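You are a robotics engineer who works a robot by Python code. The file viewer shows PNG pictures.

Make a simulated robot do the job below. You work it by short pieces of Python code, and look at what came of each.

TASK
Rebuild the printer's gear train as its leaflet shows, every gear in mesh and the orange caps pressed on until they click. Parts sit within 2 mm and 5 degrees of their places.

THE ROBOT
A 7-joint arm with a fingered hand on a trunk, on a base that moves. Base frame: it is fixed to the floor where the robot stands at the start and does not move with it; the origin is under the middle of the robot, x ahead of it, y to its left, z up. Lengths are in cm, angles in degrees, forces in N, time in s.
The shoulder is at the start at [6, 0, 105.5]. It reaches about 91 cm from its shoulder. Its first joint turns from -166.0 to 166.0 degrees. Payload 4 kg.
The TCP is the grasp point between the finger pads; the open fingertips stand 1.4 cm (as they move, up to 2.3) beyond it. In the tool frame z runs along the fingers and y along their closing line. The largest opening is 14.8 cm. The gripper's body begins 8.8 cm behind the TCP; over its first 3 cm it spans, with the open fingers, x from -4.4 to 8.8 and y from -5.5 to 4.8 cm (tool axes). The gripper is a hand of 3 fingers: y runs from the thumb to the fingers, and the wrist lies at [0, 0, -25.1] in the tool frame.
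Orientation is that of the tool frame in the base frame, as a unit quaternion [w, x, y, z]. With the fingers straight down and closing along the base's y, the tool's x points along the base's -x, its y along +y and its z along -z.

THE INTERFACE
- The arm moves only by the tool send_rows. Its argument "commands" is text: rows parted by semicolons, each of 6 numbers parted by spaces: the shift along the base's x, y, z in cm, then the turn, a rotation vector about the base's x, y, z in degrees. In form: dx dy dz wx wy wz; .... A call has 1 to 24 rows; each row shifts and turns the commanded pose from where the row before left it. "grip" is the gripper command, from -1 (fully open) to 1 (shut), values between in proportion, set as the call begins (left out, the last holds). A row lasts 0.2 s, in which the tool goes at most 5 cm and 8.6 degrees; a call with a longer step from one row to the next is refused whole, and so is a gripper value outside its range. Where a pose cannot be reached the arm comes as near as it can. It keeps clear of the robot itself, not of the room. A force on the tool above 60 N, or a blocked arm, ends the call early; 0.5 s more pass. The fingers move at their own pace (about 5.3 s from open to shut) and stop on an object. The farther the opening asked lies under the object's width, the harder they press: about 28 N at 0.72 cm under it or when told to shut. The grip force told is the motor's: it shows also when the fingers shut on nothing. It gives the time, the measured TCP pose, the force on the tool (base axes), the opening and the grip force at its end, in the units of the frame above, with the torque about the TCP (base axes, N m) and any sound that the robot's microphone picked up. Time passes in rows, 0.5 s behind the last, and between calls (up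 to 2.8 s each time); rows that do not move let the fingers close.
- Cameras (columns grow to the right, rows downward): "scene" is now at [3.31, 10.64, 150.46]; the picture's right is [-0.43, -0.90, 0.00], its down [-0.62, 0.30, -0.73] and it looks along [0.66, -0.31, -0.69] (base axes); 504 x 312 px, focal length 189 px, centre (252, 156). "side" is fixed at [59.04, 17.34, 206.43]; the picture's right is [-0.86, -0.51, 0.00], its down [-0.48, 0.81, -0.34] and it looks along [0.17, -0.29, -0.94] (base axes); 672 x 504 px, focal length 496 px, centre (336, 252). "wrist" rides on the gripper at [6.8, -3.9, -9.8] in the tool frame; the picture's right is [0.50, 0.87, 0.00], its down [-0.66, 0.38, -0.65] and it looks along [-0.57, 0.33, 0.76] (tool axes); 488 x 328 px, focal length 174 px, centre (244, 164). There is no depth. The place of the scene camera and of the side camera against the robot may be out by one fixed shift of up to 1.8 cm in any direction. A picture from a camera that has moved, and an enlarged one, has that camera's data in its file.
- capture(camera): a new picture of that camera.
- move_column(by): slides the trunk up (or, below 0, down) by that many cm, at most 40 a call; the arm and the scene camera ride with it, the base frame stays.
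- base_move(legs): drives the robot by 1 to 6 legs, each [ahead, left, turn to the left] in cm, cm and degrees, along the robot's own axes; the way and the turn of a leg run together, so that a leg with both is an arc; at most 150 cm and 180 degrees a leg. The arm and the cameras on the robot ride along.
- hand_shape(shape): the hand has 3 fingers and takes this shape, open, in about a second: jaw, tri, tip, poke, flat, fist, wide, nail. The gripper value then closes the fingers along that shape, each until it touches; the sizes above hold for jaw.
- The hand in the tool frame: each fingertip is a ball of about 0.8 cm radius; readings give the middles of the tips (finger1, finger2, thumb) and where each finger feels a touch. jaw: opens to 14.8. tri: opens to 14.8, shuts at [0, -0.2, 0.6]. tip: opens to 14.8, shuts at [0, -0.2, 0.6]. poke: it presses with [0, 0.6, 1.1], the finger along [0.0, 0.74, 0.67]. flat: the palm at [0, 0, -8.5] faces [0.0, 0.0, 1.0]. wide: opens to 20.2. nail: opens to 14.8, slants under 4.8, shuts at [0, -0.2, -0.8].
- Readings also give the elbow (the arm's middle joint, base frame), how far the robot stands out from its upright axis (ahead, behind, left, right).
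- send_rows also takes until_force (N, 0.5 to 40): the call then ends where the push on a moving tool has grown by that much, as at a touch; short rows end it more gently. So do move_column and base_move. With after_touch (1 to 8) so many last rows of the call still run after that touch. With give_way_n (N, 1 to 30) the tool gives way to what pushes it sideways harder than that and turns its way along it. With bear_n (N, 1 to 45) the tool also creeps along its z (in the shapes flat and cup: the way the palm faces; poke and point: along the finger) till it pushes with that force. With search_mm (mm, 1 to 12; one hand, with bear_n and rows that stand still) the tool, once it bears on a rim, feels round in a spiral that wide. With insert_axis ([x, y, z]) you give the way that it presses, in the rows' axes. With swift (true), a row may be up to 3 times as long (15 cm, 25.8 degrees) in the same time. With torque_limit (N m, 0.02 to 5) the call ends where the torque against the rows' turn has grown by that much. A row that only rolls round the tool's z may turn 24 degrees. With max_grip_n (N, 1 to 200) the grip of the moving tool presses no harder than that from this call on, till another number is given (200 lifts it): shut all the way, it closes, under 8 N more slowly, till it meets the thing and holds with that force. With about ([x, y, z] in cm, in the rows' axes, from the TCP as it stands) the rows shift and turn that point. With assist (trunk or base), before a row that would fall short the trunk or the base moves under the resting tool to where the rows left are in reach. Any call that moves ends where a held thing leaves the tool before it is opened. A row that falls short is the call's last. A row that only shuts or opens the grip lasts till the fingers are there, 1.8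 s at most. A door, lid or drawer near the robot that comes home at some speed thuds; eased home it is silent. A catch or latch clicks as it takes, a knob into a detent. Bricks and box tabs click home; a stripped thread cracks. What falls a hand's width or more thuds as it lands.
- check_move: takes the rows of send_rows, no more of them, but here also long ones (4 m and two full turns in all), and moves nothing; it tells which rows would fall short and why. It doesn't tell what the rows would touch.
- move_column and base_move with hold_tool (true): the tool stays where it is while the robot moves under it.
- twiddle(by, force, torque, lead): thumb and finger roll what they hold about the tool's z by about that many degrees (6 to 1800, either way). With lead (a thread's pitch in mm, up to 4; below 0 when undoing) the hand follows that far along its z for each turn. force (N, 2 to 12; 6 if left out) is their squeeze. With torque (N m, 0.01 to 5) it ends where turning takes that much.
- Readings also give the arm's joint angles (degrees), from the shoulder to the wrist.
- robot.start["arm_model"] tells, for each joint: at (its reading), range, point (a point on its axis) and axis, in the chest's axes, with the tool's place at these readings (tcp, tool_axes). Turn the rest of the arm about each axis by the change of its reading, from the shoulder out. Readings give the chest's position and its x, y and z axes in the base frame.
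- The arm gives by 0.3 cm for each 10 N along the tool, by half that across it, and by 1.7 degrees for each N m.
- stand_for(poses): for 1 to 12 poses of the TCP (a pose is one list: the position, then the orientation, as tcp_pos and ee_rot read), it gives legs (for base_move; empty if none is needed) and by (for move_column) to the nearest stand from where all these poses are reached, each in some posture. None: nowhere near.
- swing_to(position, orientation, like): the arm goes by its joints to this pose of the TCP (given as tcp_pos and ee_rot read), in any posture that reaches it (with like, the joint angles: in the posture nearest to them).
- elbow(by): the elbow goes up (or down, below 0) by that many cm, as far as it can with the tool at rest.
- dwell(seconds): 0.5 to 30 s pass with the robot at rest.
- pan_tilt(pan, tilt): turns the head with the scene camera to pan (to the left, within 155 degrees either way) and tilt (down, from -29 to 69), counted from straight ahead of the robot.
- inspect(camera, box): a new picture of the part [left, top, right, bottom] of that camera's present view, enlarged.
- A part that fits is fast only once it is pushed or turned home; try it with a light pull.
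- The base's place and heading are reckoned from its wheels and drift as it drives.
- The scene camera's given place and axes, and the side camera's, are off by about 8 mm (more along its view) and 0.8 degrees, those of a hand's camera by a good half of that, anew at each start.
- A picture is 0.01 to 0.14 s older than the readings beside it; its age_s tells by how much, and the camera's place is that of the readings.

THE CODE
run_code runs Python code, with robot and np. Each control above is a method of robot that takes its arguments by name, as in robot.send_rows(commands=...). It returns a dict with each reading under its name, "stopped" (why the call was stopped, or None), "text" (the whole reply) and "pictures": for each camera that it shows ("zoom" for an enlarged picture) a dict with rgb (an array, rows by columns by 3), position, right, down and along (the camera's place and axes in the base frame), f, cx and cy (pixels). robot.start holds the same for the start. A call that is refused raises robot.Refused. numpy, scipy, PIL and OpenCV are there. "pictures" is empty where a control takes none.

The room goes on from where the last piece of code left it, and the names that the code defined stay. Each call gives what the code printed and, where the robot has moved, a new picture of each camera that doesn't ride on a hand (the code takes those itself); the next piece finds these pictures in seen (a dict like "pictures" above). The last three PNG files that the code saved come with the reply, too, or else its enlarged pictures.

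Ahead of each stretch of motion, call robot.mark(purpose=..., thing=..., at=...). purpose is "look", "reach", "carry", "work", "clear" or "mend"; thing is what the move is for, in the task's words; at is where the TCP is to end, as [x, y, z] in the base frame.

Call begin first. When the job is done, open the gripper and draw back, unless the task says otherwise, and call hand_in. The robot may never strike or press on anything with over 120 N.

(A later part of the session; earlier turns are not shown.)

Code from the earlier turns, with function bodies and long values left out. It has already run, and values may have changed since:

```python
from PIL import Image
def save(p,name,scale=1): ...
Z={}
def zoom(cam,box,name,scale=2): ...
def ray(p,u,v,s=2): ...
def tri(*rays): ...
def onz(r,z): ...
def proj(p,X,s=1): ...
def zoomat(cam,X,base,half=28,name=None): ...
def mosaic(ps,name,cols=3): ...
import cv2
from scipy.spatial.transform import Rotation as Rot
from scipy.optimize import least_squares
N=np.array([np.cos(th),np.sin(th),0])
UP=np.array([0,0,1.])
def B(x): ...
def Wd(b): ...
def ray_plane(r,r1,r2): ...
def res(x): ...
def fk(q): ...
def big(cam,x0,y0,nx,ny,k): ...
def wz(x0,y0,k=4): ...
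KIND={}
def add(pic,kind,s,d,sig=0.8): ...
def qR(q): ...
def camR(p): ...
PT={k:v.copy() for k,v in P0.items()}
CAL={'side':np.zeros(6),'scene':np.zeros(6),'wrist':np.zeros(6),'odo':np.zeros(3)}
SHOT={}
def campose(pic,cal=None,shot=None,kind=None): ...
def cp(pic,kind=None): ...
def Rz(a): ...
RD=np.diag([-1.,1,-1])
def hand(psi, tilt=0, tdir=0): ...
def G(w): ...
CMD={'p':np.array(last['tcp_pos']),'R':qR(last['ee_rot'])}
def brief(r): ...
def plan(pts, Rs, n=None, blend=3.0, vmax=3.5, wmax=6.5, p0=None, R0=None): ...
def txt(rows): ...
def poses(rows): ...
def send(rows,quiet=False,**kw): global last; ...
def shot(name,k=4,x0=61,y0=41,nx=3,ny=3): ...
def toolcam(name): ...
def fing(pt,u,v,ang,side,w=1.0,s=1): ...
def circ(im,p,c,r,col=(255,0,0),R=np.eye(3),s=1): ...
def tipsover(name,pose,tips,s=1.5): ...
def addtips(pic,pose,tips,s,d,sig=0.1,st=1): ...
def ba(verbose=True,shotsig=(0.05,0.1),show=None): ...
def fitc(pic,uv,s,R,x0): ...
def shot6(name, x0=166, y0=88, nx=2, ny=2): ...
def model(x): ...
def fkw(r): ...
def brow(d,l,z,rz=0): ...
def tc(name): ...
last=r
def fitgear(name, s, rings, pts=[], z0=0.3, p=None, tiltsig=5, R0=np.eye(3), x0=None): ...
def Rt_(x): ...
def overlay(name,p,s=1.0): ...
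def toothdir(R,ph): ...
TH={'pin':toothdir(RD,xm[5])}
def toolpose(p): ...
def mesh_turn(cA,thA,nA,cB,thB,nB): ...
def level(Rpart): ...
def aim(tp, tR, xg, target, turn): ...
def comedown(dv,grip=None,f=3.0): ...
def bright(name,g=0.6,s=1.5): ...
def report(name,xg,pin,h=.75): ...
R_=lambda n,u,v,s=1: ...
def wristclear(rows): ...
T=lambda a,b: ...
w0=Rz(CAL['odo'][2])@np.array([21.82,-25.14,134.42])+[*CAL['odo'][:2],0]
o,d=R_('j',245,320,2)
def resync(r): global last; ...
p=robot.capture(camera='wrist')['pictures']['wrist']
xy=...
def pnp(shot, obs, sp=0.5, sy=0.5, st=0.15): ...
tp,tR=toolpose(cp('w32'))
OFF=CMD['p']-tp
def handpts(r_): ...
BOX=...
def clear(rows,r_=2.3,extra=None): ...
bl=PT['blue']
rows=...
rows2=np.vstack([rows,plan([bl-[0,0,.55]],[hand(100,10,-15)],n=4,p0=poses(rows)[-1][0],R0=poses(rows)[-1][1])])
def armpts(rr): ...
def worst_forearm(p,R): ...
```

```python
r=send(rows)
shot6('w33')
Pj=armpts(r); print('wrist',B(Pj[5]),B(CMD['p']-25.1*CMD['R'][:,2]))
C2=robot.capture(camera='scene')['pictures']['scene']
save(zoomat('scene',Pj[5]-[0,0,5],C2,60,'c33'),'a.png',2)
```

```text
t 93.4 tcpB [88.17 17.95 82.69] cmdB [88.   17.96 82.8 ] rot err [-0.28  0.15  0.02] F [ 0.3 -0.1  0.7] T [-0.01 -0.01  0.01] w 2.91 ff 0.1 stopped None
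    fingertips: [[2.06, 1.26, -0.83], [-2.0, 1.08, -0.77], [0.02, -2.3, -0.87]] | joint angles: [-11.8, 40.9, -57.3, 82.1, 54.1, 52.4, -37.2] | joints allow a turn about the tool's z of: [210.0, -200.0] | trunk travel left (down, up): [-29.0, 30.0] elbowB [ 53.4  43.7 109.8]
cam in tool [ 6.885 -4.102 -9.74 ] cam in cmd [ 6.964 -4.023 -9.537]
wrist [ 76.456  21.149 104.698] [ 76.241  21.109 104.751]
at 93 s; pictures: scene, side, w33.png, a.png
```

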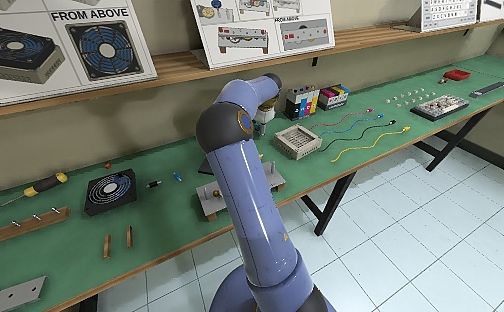

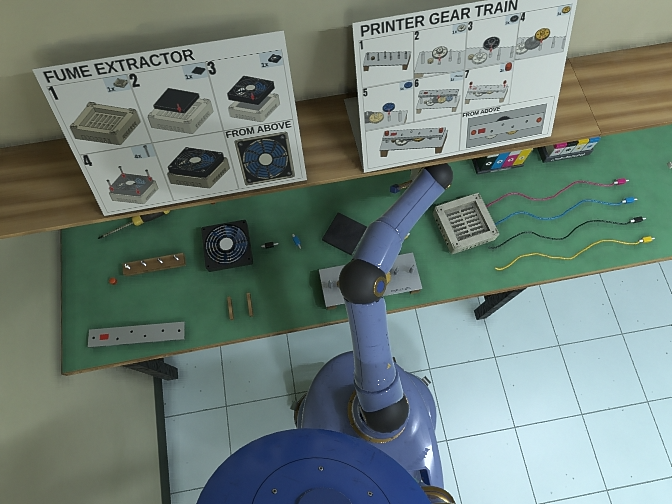

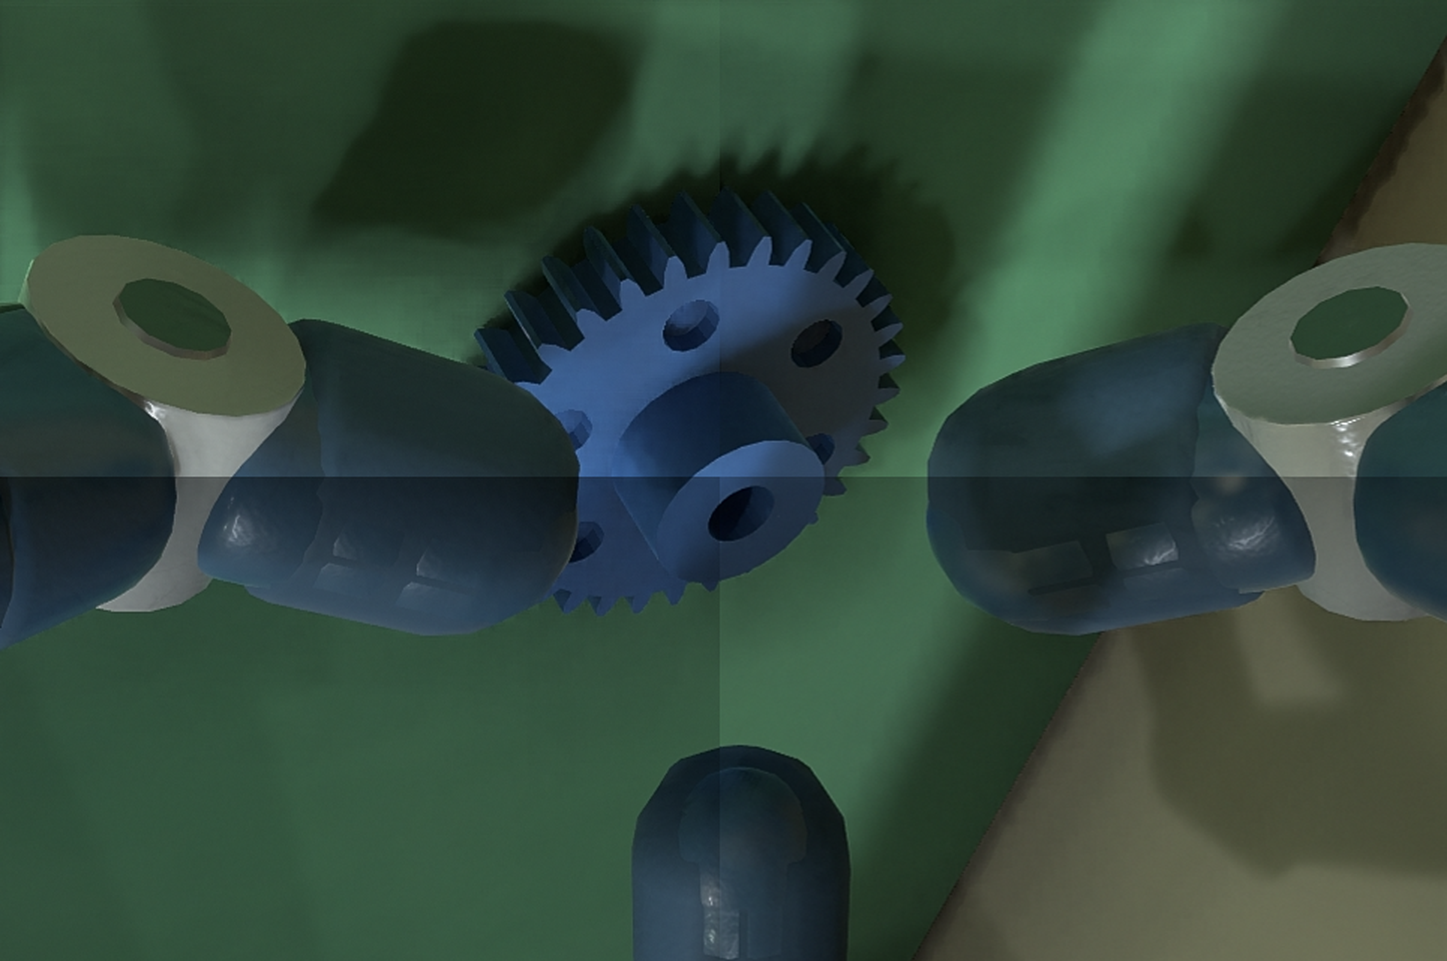

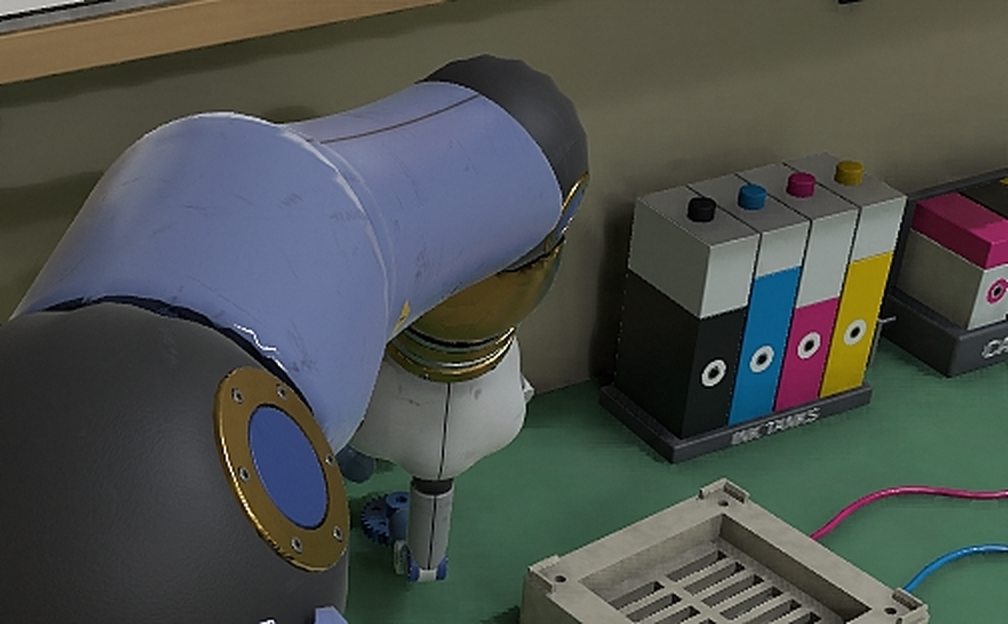

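```python
bt_=[(512,386),(539,347),(577,312),(622,280),(671,257),(721,242),(768,236),(811,240),(846,252),(873,270),(892,295),(903,324),(905,356),(900,391),(888,426),(870,461),(846,494),(674,604),(637,613),(600,615),(565,613)]
Rup=CMD['R'].T@hand(100)
xb=fitgear('w33',1.5,[(bt_,2.105,32,0)],[(.86,(741,513))],z0=2,tiltsig=.3,R0=Rup)
print('face rel',B(CMD['R']@xb[:3]),'abs',B(np.array(last['tcp_pos'])+CMD['R']@xb[:3]))
KIND['c33']=('scene',1,None)
p=zoom('side',[395,140,485,207.5],'s33',1.5); KIND['s33']=('side',0,None)
print('edge',B(ray_plane(R_('sh1',671,153),R_('c33',0,82,2),R_('c33',440,2,2))))
for uv in [(487,55),(530,68),(570,105),(588,150)]:
    o,d=R_('c33',*uv,2); print('wrist r',np.linalg.norm(np.cross(Pj[5]-o,d)).round(2))
print('k2,k3 in scene',proj(cp('c33'),PT['k2']+OFF,2),proj(cp('c33'),PT['k3']+OFF,2))
im=np.ascontiguousarray(cv2.resize(p['rgb'],None,fx=1.5,fy=1.5)); q=cp('s33'); d=Pj[5]-q['position']; d/=np.linalg.norm(d); a=np.cross(d,N); a/=np.linalg.norm(a); circ(im,q,Pj[5],3.85,R=np.array([a,np.cross(d,a),d]).T,s=1.5); Image.fromarray(im).save('s33.png')
```

```text
w33 face centre [-0.312 -0.24   1.922] tilt [0.18 0.34] phase [-4.71] rms 1.25 sd [0.01 0.01 0.02 0.11 0.1 ]
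face rel [ 0.6   -0.461 -1.81 ] abs [88.767 17.492 80.88 ]
edge [ 75.911  20.527 110.834]
wrist r 3.68
wrist r 3.63
wrist r 3.7
wrist r 3.84
k2,k3 in scene [559.039 579.752] [722.589 503.737]
at 93 s; pictures: s33.png
```

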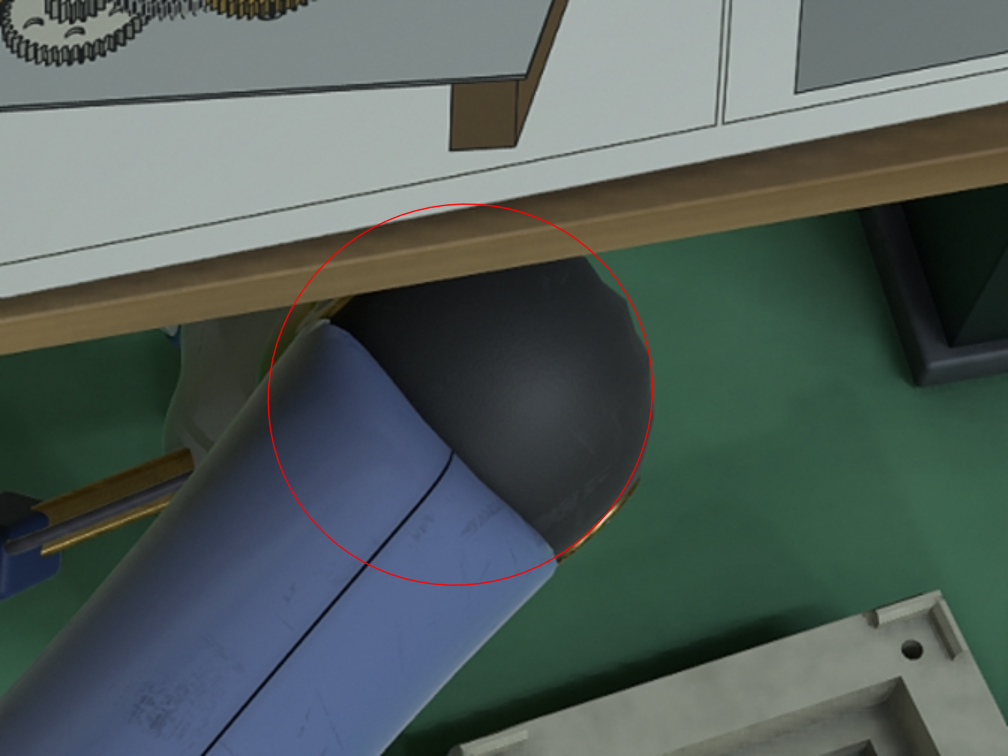

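```python
Rn=hand(100,10,-15); face=CMD['p']+CMD['R']@xb[:3]
GC=np.array([-.04,-.01,0])
tgt=face+[0,0,.48]-Rn@(GC+[0,0,-.12])
rows=plan([tgt],[Rn],n=9); clear(rows,2.0)
r=send(rows,grip=G(2.4),until_force=4)
print('wrist',B(armpts(r)[5]))
shot6('w34'); bright('w34',.8)
```

```text
{'housing': 2.3, 'pink': 4.3, 'wall': 2.4, 'bench': 0.9} shelf [2.1, 1.9, 1.6, 1.3, 1.1, 0.9, 0.8, 0.8, 0.8]
t 95.6 tcpB [88.68 17.44 81.29] cmdB [88.64 17.53 81.35] rot err [-0.15 -0.07 -0.05] F [-0.1  0.8 -0.4] T [ 0.04 -0.05  0.01] w 2.37 ff 0.1 stopped None
    fingertips: [[1.71, 1.05, -0.74], [-1.71, 0.96, -0.88], [0.03, -2.05, -0.76]] | joint angles: [1.5, 55.2, -55.2, 50.1, 46.9, 81.2, -21.5] | joints allow a turn about the tool's z of: [200.0, -160.0] | trunk travel left (down, up): [-29.0, 30.0] elbowB [ 58.4  38.5 103. ]
wrist [ 84.458  18.6   106.017]
cam in tool [ 6.707 -4.059 -9.724] cam in cmd [ 6.665 -4.022 -9.629]
at 96 s; pictures: scene, side, w34.png
```

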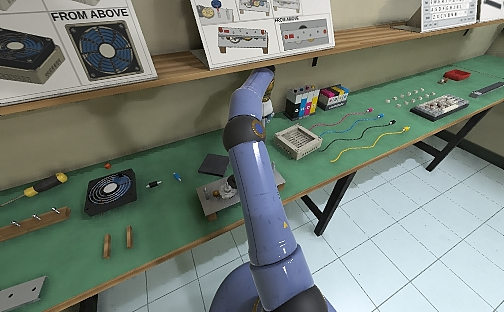

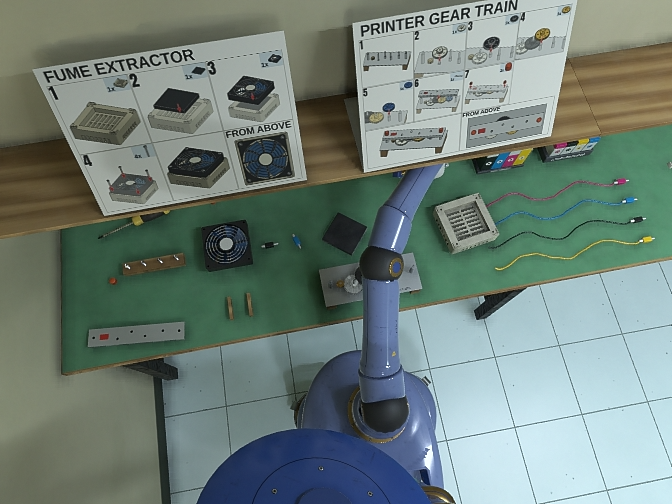

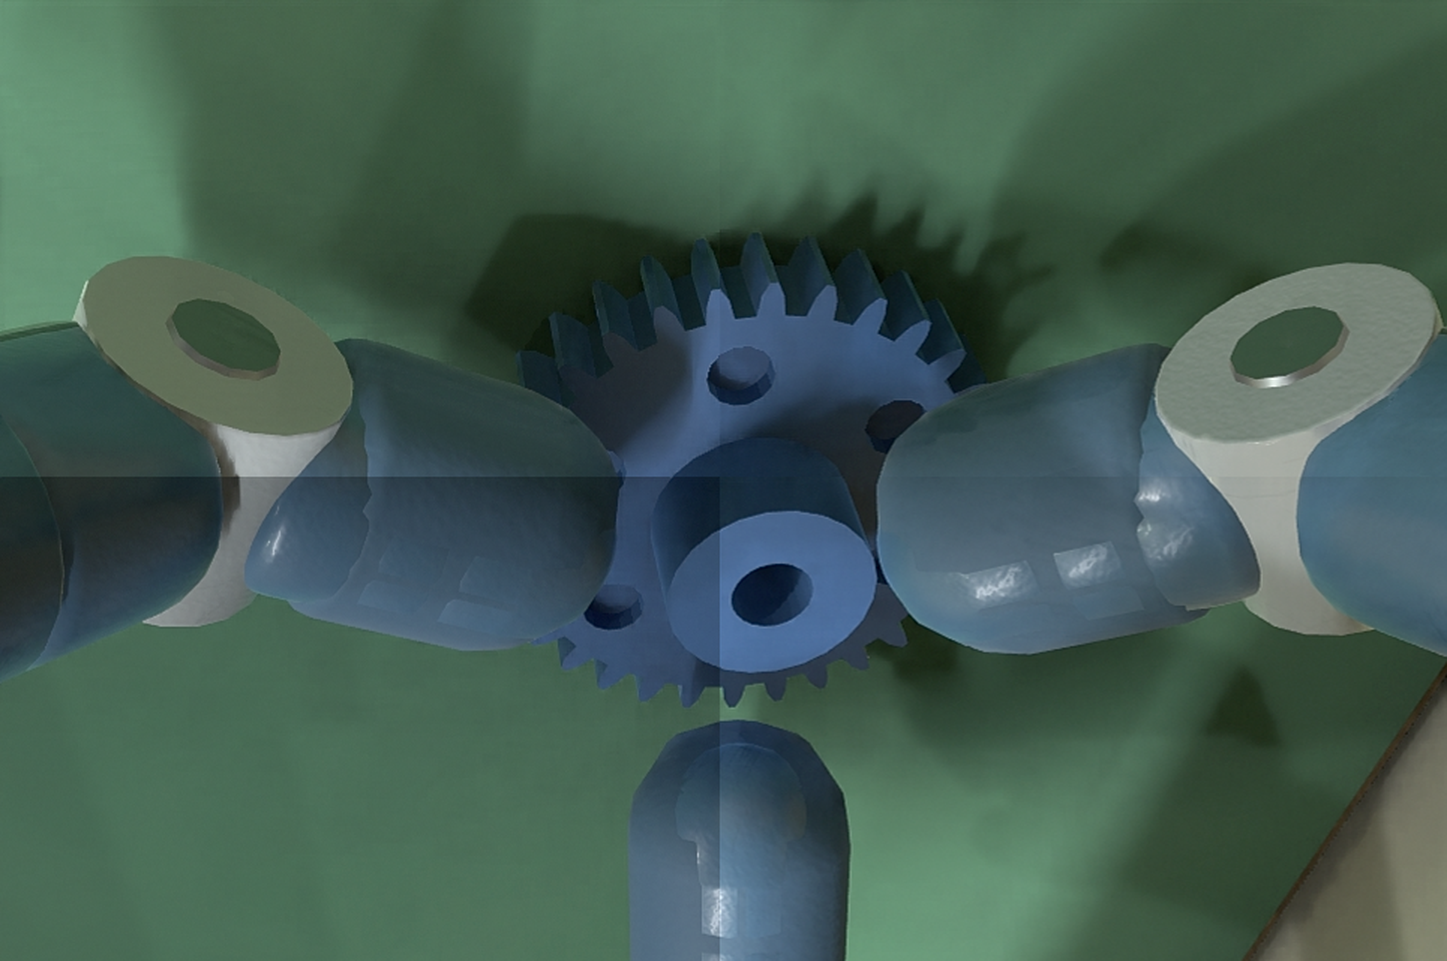

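```python
Rup=CMD['R'].T@hand(100)
xb=fitgear('w34',1.5,[([(607,336),(660,306),(716,289),(773,283),(829,286),(881,298),(927,321),(963,352),(905,645),(867,669),(823,688),(777,701),(732,707),(686,707),(642,701),(601,688),(563,668)],2.105,32,0)],[(.86,(772,594))],z0=.4,tiltsig=.3,R0=Rup)
face=CMD['p']+CMD['R']@xb[:3]
Rn=hand(100,7,-15)
tgt=face+[0,0,.46]-Rn@(GC+[0,0,-.12]); print(B(tgt-CMD['p']),'wrist rise',(tgt-25.1*Rn[:,2]-CMD['p']+25.1*CMD['R'][:,2])[2])
rows=plan([tgt],[Rn],n=3); print(robot.check_move(commands=txt(rows))['text'])
```

```text
w34 face centre [0.104 0.028 0.442] tilt [0.35 0.24] phase [-4.9] rms 1.12 sd [0.01 0.01 0.01 0.14 0.12]
[ 0.172  0.099 -0.086] wrist rise 0.10823526862937882
every row is in reach
fingertips at the last pose, as now bent (base frame): [[74.2, -54.8, 82.1], [71.0, -56.0, 82.2], [71.5, -52.6, 81.7]]
at 96 s; pictures: scene, side
```

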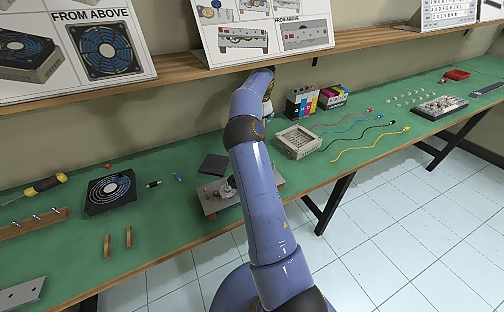

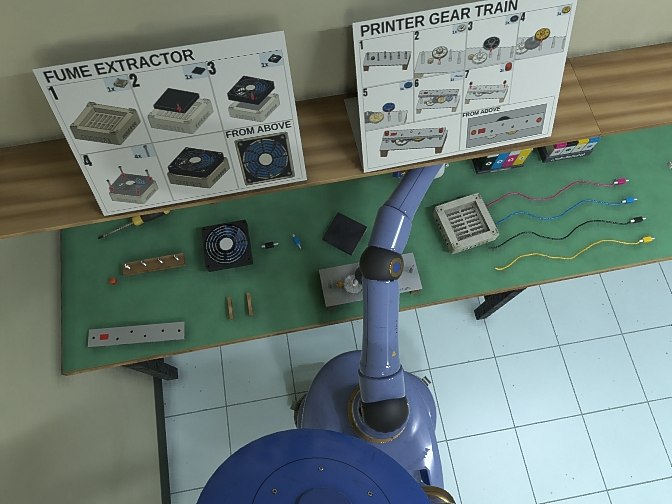

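```python
r=send(rows,until_force=4)
if not r['stopped']:
    r=send([brow(0,0,0)]*4,grip=1,max_grip_n=6)
    robot.mark(purpose='carry',thing='blue gear',at=[float(v) for v in (*PT['p4'][:2],87.1)])
    if r['finger_force']>4 and r['grip_width']>0.8:
        ax=np.degrees(Rot.from_matrix(hand(100,8,-15)@hand(100,7,-15).T).as_rotvec())
        r=send([[0,0,z,*(ax*a)] for z,a in [(.08,.7),(.12,1.5),(.2,2.3),(.3,3.0)]])
print('wrist',B(armpts(r)[5]))
shot6('w35'); bright('w35',.7)
```

```text
t 96.6 tcpB [88.88 17.38 81.17] cmdB [88.81 17.63 81.27] rot err [-0.08  0.01 -0.09] F [0.5 0.1 0.5] T [0.02 0.02 0.01] w 2.37 ff 0.0 stopped None
    fingertips: [[1.71, 1.05, -0.74], [-1.71, 0.96, -0.88], [0.03, -2.05, -0.76]] | joint angles: [5.3, 58.5, -54.2, 40.8, 46.6, 87.5, -17.9] | joints allow a turn about the tool's z of: [190.0, -160.0] | trunk travel left (down, up): [-29.0, 30.0] elbowB [ 59.2  36.1 101.3]
t 98.4 tcpB [88.9  17.57 81.23] cmdB [88.81 17.63 81.27] rot err [ 0.01 -0.05 -0.08] F [ 1.4 -0.7  2.1] T [ 0.01 -0.01  0.  ] w 1.08 ff 5.8 stopped None
    mean force: [0.07, -0.25, 1.37] | fingertips: [[1.09, 0.59, -0.81], [-1.12, 0.72, -0.97], [-0.02, -1.33, -0.92]] | touch: [[0.53, 0.48, -0.13], [-0.68, 0.52, -0.15], [-0.28, -0.73, -0.17]] | joint angles: [5.2, 58.5, -54.2, 41.0, 46.6, 87.5, -18.0] | joints allow a turn about the tool's z of: [190.0, -160.0] | trunk travel left (down, up): [-29.0, 30.0] elbowB [ 59.2  36.1 101.3]
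t 99.6 tcpB [88.78 17.53 81.95] cmdB [88.81 17.63 81.97] rot err [-0.09 -0.03 -0.07] F [ 0.4 -0.3 -0.2] T [0.01 0.   0.  ] w 1.09 ff 6.0 stopped None
    fingertips: [[1.09, 0.59, -0.81], [-1.2, 0.6, -0.91], [-0.02, -1.33, -0.92]] | touch: [[0.6, 0.52, -0.16], [-0.76, 0.45, -0.18], [-0.15, -0.8, -0.17]] | joint angles: [-1.8, 51.4, -55.4, 58.0, 47.1, 74.6, -24.3] | joints allow a turn about the tool's z of: [200.0, -160.0] | trunk travel left (down, up): [-29.0, 30.0] elbowB [ 57.4  39.7 104.9]
wrist [ 82.734  19.205 106.309]
cam in tool [ 6.853 -3.929 -9.818] cam in cmd [ 6.767 -3.933 -9.789]
at 100 s; pictures: scene, side, w35.png
```

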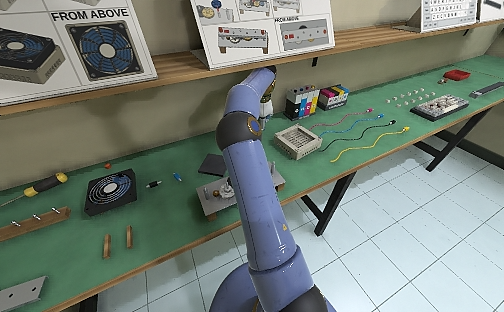

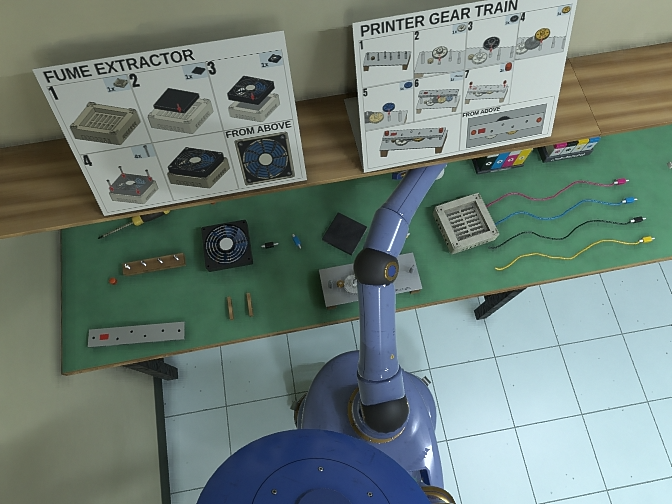

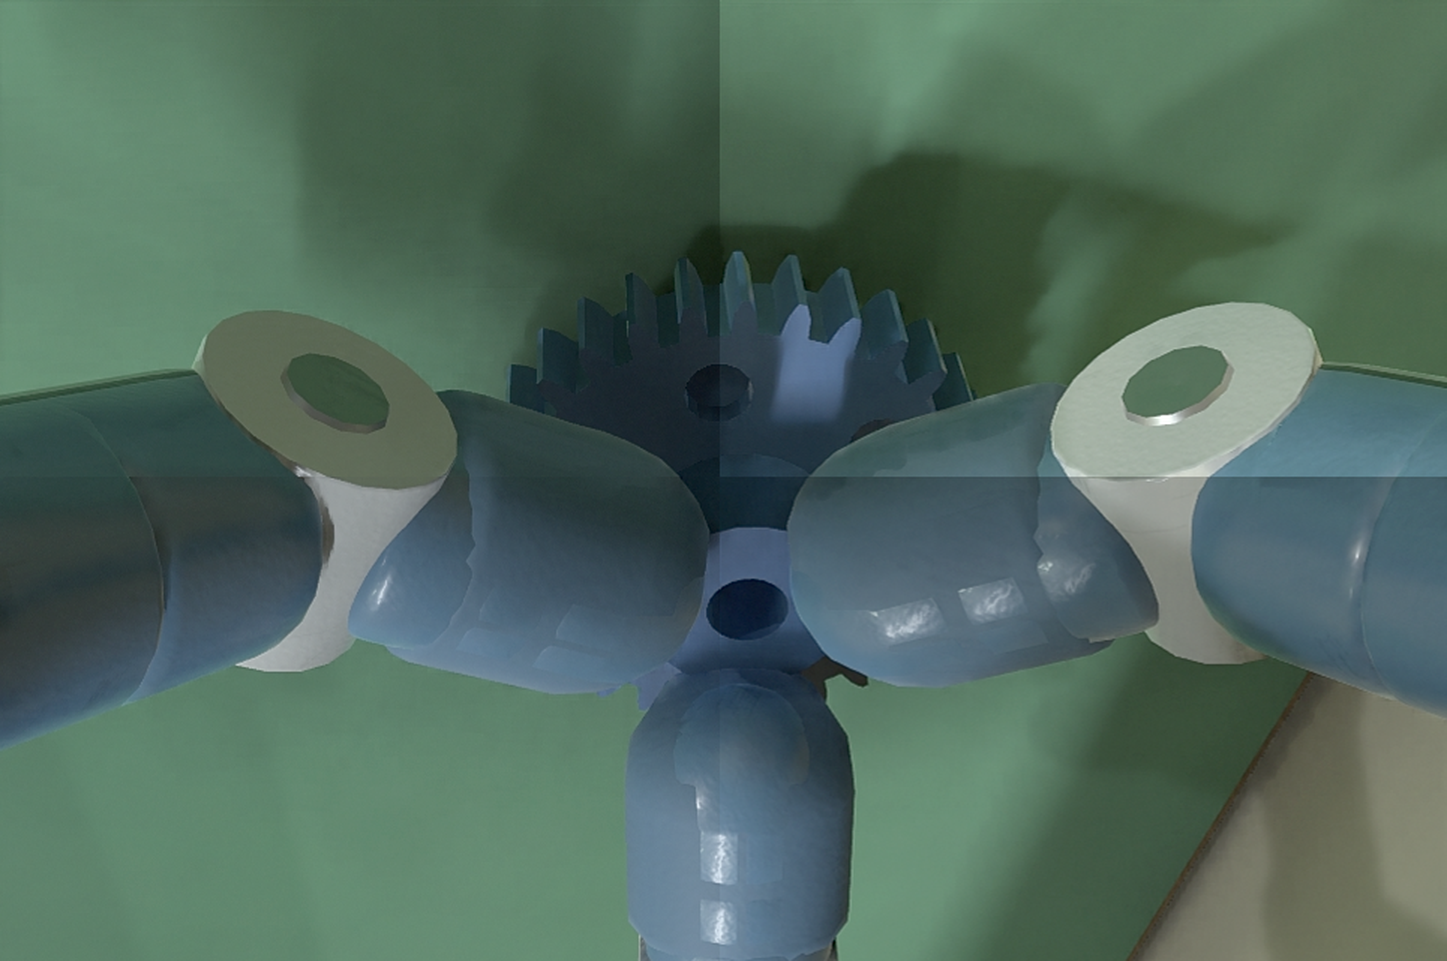

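```python
xg=fitgear('w35',1.5,[([(532,387),(577,350),(629,323),(686,307),(746,302),(803,306),(857,320),(905,342),(945,372),(867,685),(641,708),(600,695)],2.105,32,0),([(511,366),(541,328),(581,298),(629,274),(682,259),(737,252),(792,256),(844,268),(892,290),(930,320)],2.105,32,-.75)],[(.86,(747,609))])
tp,tR=CMD['p']-OFF,CMD['R']
Rw=hand(120)@Rt_(xg); Rw0=level(Rw)@Rw
dz=mesh_turn(PT['p3'],TH['y'],40,PT['p4'],toothdir(Rw0,xg[5]),32); print(dz)
Rn=Rz(dz)@level(Rw)@hand(120); pn_=PT['p4']+OFF+[0,0,1.35]-Rn@xg[:3]
gp=np.array([[*(xg[:3]+Rt_(xg)@[2.0*np.cos(a),2.0*np.sin(a),.65]),.15] for a in np.linspace(0,6.28,16)])
rows=plan([Wd([86.5,19.6,82.7]),Wd([81,22,85.2]),Wd([70,28,90.6]),pn_+Wd([1.5,-.5,1.0]),pn_],[hand(100,26,-15),hand(102,28,-12),hand(112,10,-10),Rn,None],vmax=2.6,wmax=6,blend=2.5); print(len(rows)); clear(rows,1.3,gp)
for p_,R in poses(rows)[:7]: print(worst_forearm(p_,R))
```

```text
w35 face centre [-0.086  0.031  0.461] tilt [4.75 2.19] phase [3.63] rms 1.84 sd [0.01 0.   0.01 0.15 0.14]
-5.623967359877868
17
{'housing': 2.4, 'pink': 2.9, 'yel': 4.1, 'pins': 0.2, 'wall': 3.4, 'bench': 0.4} shelf [0.7, 0.9, 1.2, 1.3, 1.8, 2.9, 3.4, 3.9, 4.0, 4.3, 4.9, 6.1, 7.7, 9.3, 10.8, 11.7, 12.1]
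(60.6, [0.8, 0.9, 1.3])
(58.8, [0.8, 0.9, 1.3])
(55.7, [1.3, 1.4, 1.6])
(52.8, [1.9, 1.9, 1.9])
(50.7, [2.4, 2.4, 2.4])
(49.0, [3.5, 3.5, 3.5])
(48.5, [4.0, 4.0, 4.0])
at 100 s; pictures: none, as the robot has not moved
```

```python
r=send(rows)
shot6('w36',x0=126,y0=30,nx=3,ny=3); shot6('w37'); KIND['w37']=KIND['w36']; bright('w37',.7)
```

```text
t 103.4 tcpB [61.55 31.86 90.24] cmdB [61.44 31.91 90.27] rot err [ 0.14 -0.02  0.23] F [0.1 0.7 0.1] T [ 0.02  0.01 -0.01] w 1.09 ff 5.6 stopped None
    fingertips: [[1.08, 0.62, -0.9], [-1.2, 0.6, -0.91], [-0.05, -1.47, -0.78]] | touch: [[0.6, 0.4, -0.23], [-0.72, 0.38, -0.19], [-0.15, -0.89, -0.1]] | joint angles: [-87.4, 21.3, -120.6, 112.0, 19.5, 74.6, -33.9] | joints allow a turn about the tool's z of: [250.0, -150.0] | trunk travel left (down, up): [-29.0, 30.0] elbowB [ 33.6  52.4 117.4]
cam in tool [ 6.712 -4.162 -9.704] cam in cmd [ 6.635 -4.073 -9.681]
cam in tool [ 6.712 -4.162 -9.704] cam in cmd [ 6.635 -4.073 -9.681]
at 103 s; pictures: scene, side, w36.png, w37.png
```

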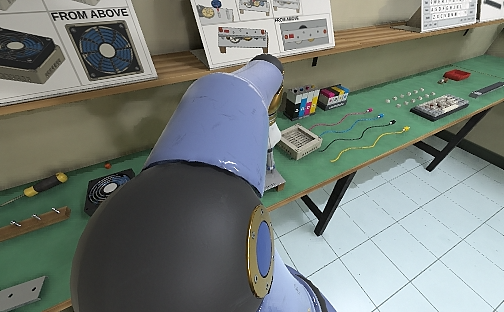

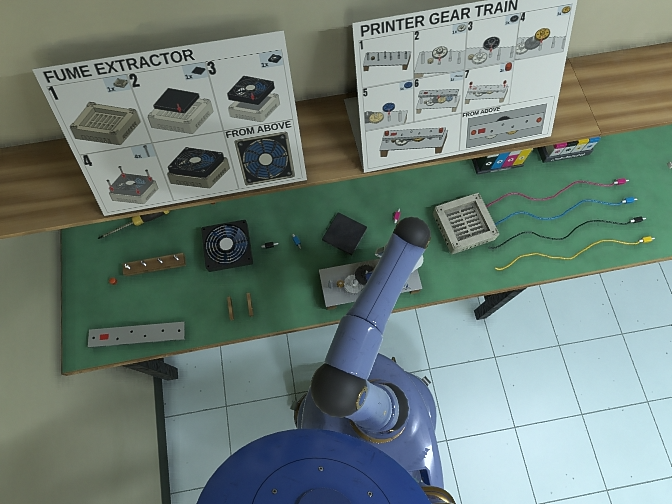

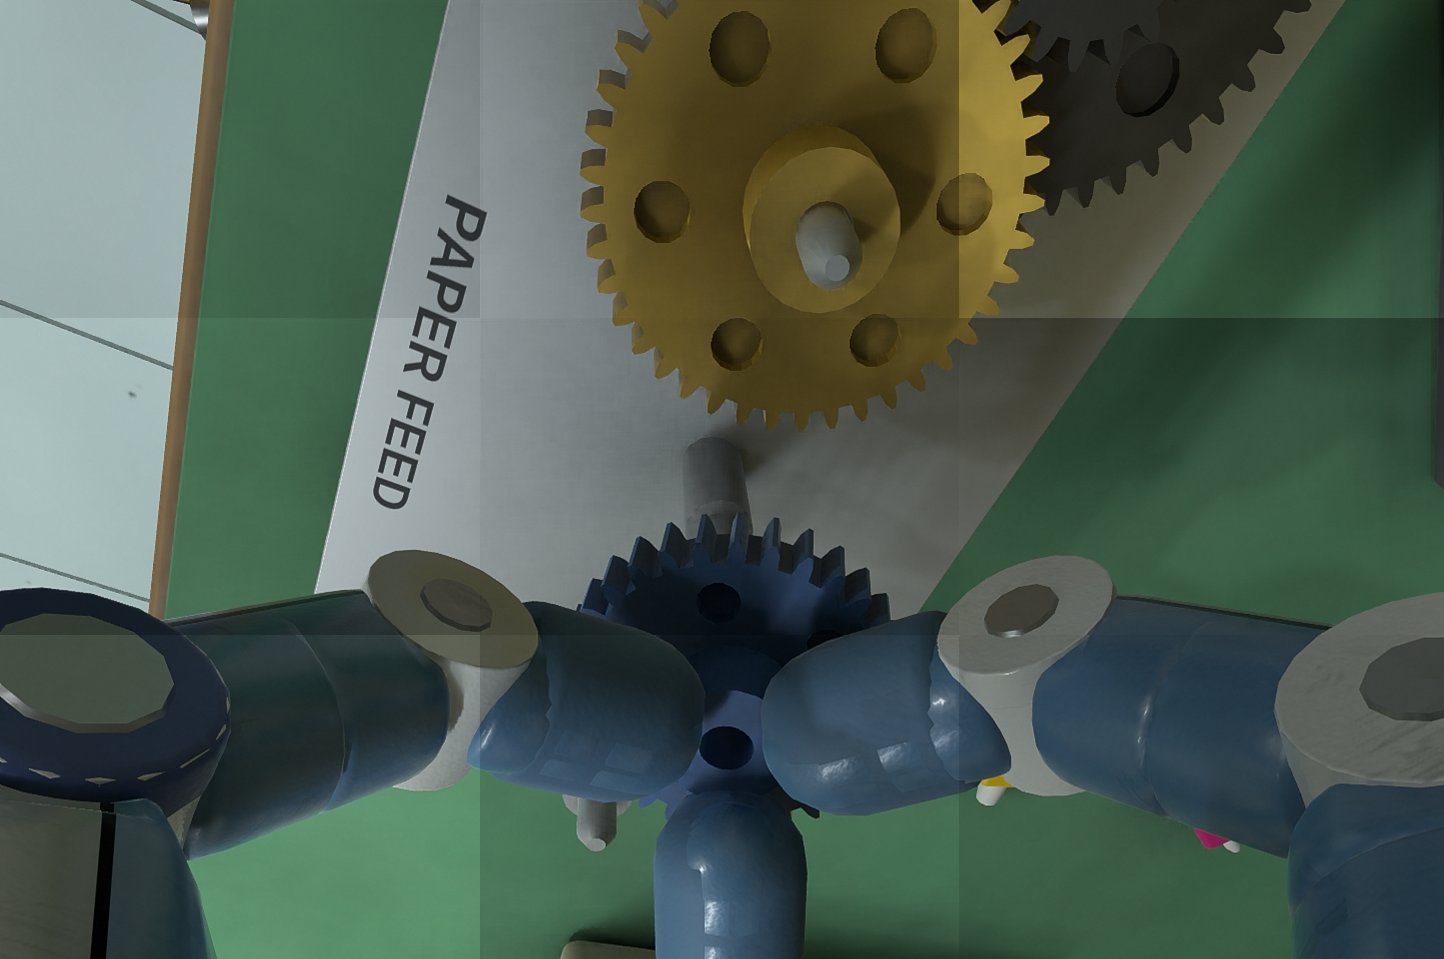

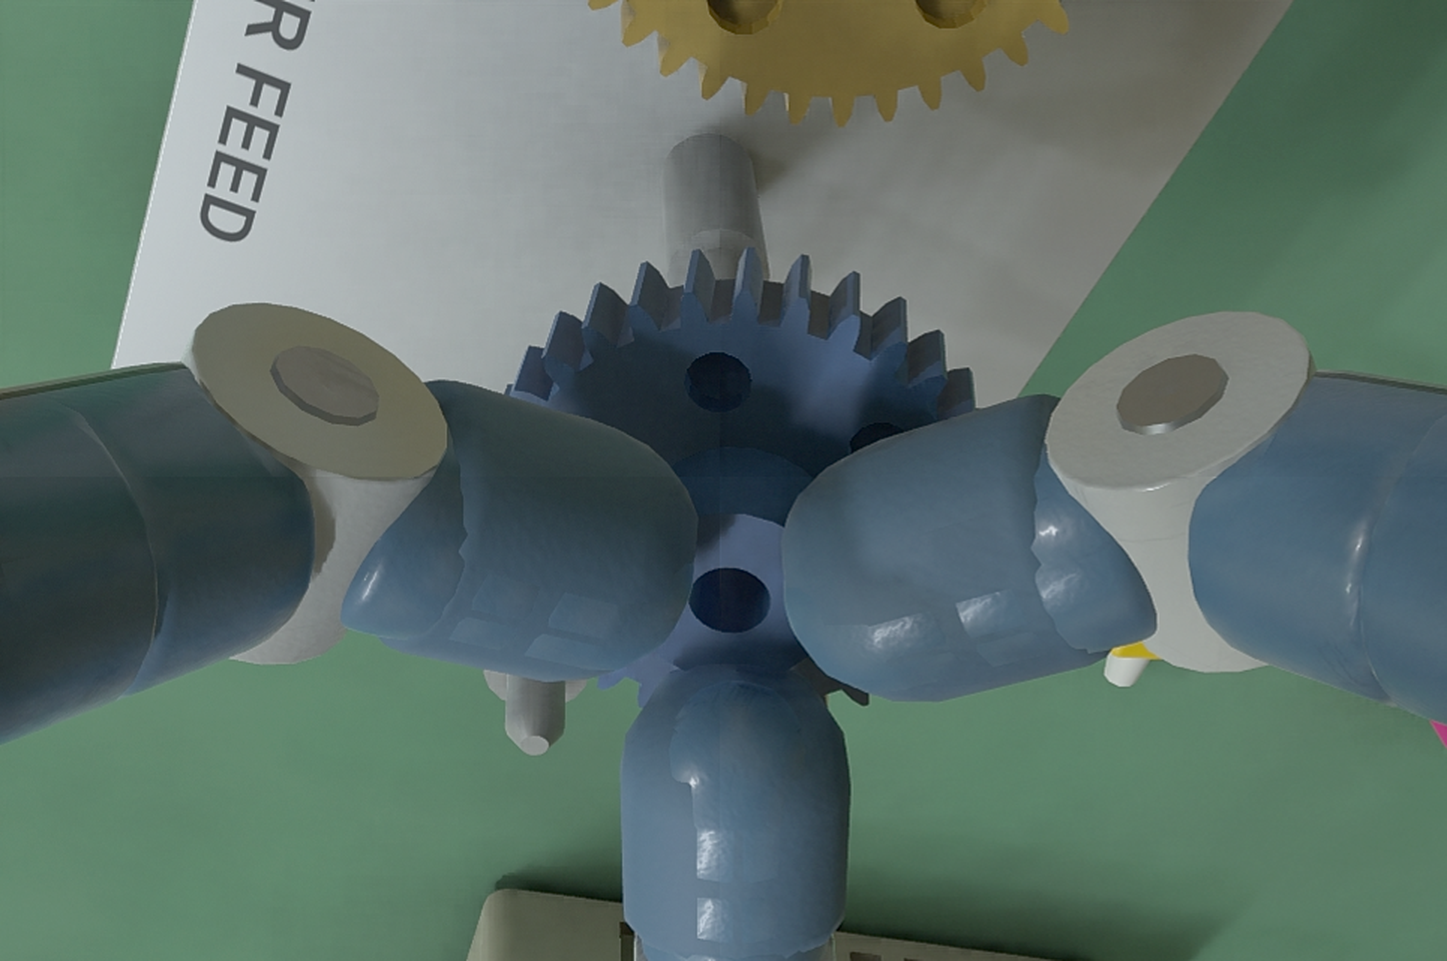

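```python
pnp('w36',[('w36',1,{'p3':(837,268),'p5':(595,845),'tP':(487,209)},.8),('w37',1.5,{'p5':(535,745)},.6)],sp=.25,sy=.25)
xg=fitgear('w37',1.5,[([(543,360),(586,326),(636,303),(689,292),(745,290),(800,299),(854,316),(904,342),(945,377),(867,704),(641,704),(599,687)],2.105,32,0),([(530,347),(559,312),(599,283),(644,263),(695,249),(750,247),(805,255),(857,272),(904,298),(943,331),(971,369)],2.105,32,-.75)],[(.86,(730,600))])
xy=fitgear('w36',1,[([(581,172),(581,213),(587,253),(597,290),(613,323),(633,352),(657,378),(682,397),(710,413),(739,425),(770,430),(801,432),(833,429),(863,421),(895,409),(923,391),(951,369),(976,343),(999,313),(1019,280),(1035,242),(1045,203),(1050,162),(1049,120)],2.605,40,0)],[],p=cp('w36'),R0=RD,x0=[*PT['p3'][:2],86.6,0,0],tiltsig=1); print(B(xy[:3]),B(PT['p3']),toothdir(RD,xy[5]),TH['y'])
TH['y']=toothdir(RD,xy[5])
tp,tR,Rw=report('w36',xg,'p4')
dz=mesh_turn(PT['p3'],TH['y'],40,PT['p4'],toothdir(level(Rw)@Rw,xg[5]),32); print('turn',dz)
ZP=np.mean([PT[k][2] for k in ('c0','c1','c2','c3')])
im=overlay('w37',cp('w36') | {k:Z['w37'][k] for k in ('f','cx','cy')},1.5); circ(im,cp('w37'),[*PT['p4'][:2],ZP],.45,s=1.5); Image.fromarray(im[:800,400:1100]).save('a.png')
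```

```text
pnp shift [ 0.011  0.067 -0.049] turn [-0.14  -0.115  0.135] res [-0.1 -0.6  1.1 -0.4  0.5  0.6 -1.   0.5]
w37 face centre [-0.118  0.046  0.56 ] tilt [-4.1   2.64] phase [4.11] rms 1.59 sd [0.01 0.   0.01 0.15 0.14]
w36 face centre [ 67.273 -20.959  86.555] tilt [0.12 0.  ] phase [-3.77] rms 0.49 sd [0.01 0.01 0.02 0.38 0.46]
[60.464 36.18  86.555] [60.442 36.168 88.489] -176.22558818113816 -176.19195623908314
tool [61.284 31.788 90.243] cmd [61.439 31.909 90.27 ] bottom - pin [ 0.089 -0.162  0.453] axis [ 0.158 -0.009 -0.987]
turn 0.32150866150474133
at 103 s; pictures: a.png
```

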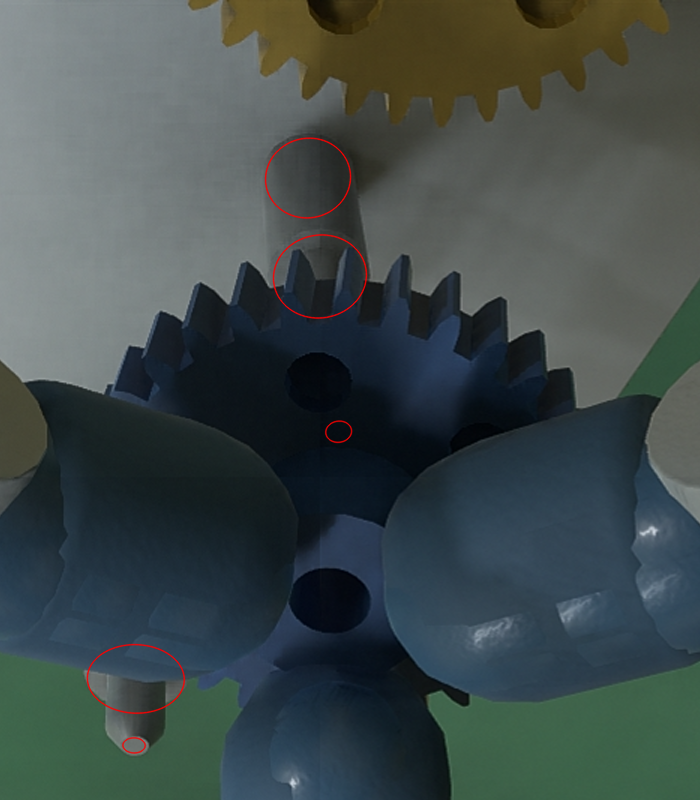

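```python
pn_,Rn=aim(tp,tR,xg,PT['p4']+Wd([0,.02,0.95]),dz)
r=send(plan([pn_],[Rn],n=3))
shot6('w38',x0=126,y0=30,nx=3,ny=3); shot6('w39'); KIND['w39']=KIND['w38']; bright('w39',.7)
```

```text
t 104.4 tcpB [61.61 32.06 89.99] cmdB [61.56 32.08 90.03] rot err [ 0.01 -0.27 -0.17] F [-0.1  0.5 -0.1] T [-0.03 -0.   -0.02] w 1.07 ff 5.3 stopped None
    fingertips: [[1.08, 0.62, -0.9], [-1.2, 0.6, -0.91], [0.03, -1.37, -0.79]] | touch: [[0.54, 0.47, -0.2], [-0.81, 0.27, -0.29], [-0.24, -0.78, -0.06]] | joint angles: [-76.5, 13.8, -102.5, 105.6, 9.7, 80.5, -24.0] | joints allow a turn about the tool's z of: [240.0, -160.0] | trunk travel left (down, up): [-29.0, 30.0] elbowB [ 35.2  48.5 118.9]
cam in tool [ 6.734 -4.037 -9.651] cam in cmd [ 6.731 -3.996 -9.6  ]
cam in tool [ 6.734 -4.037 -9.651] cam in cmd [ 6.731 -3.996 -9.6  ]
at 104 s; pictures: scene, side, w38.png, w39.png
```

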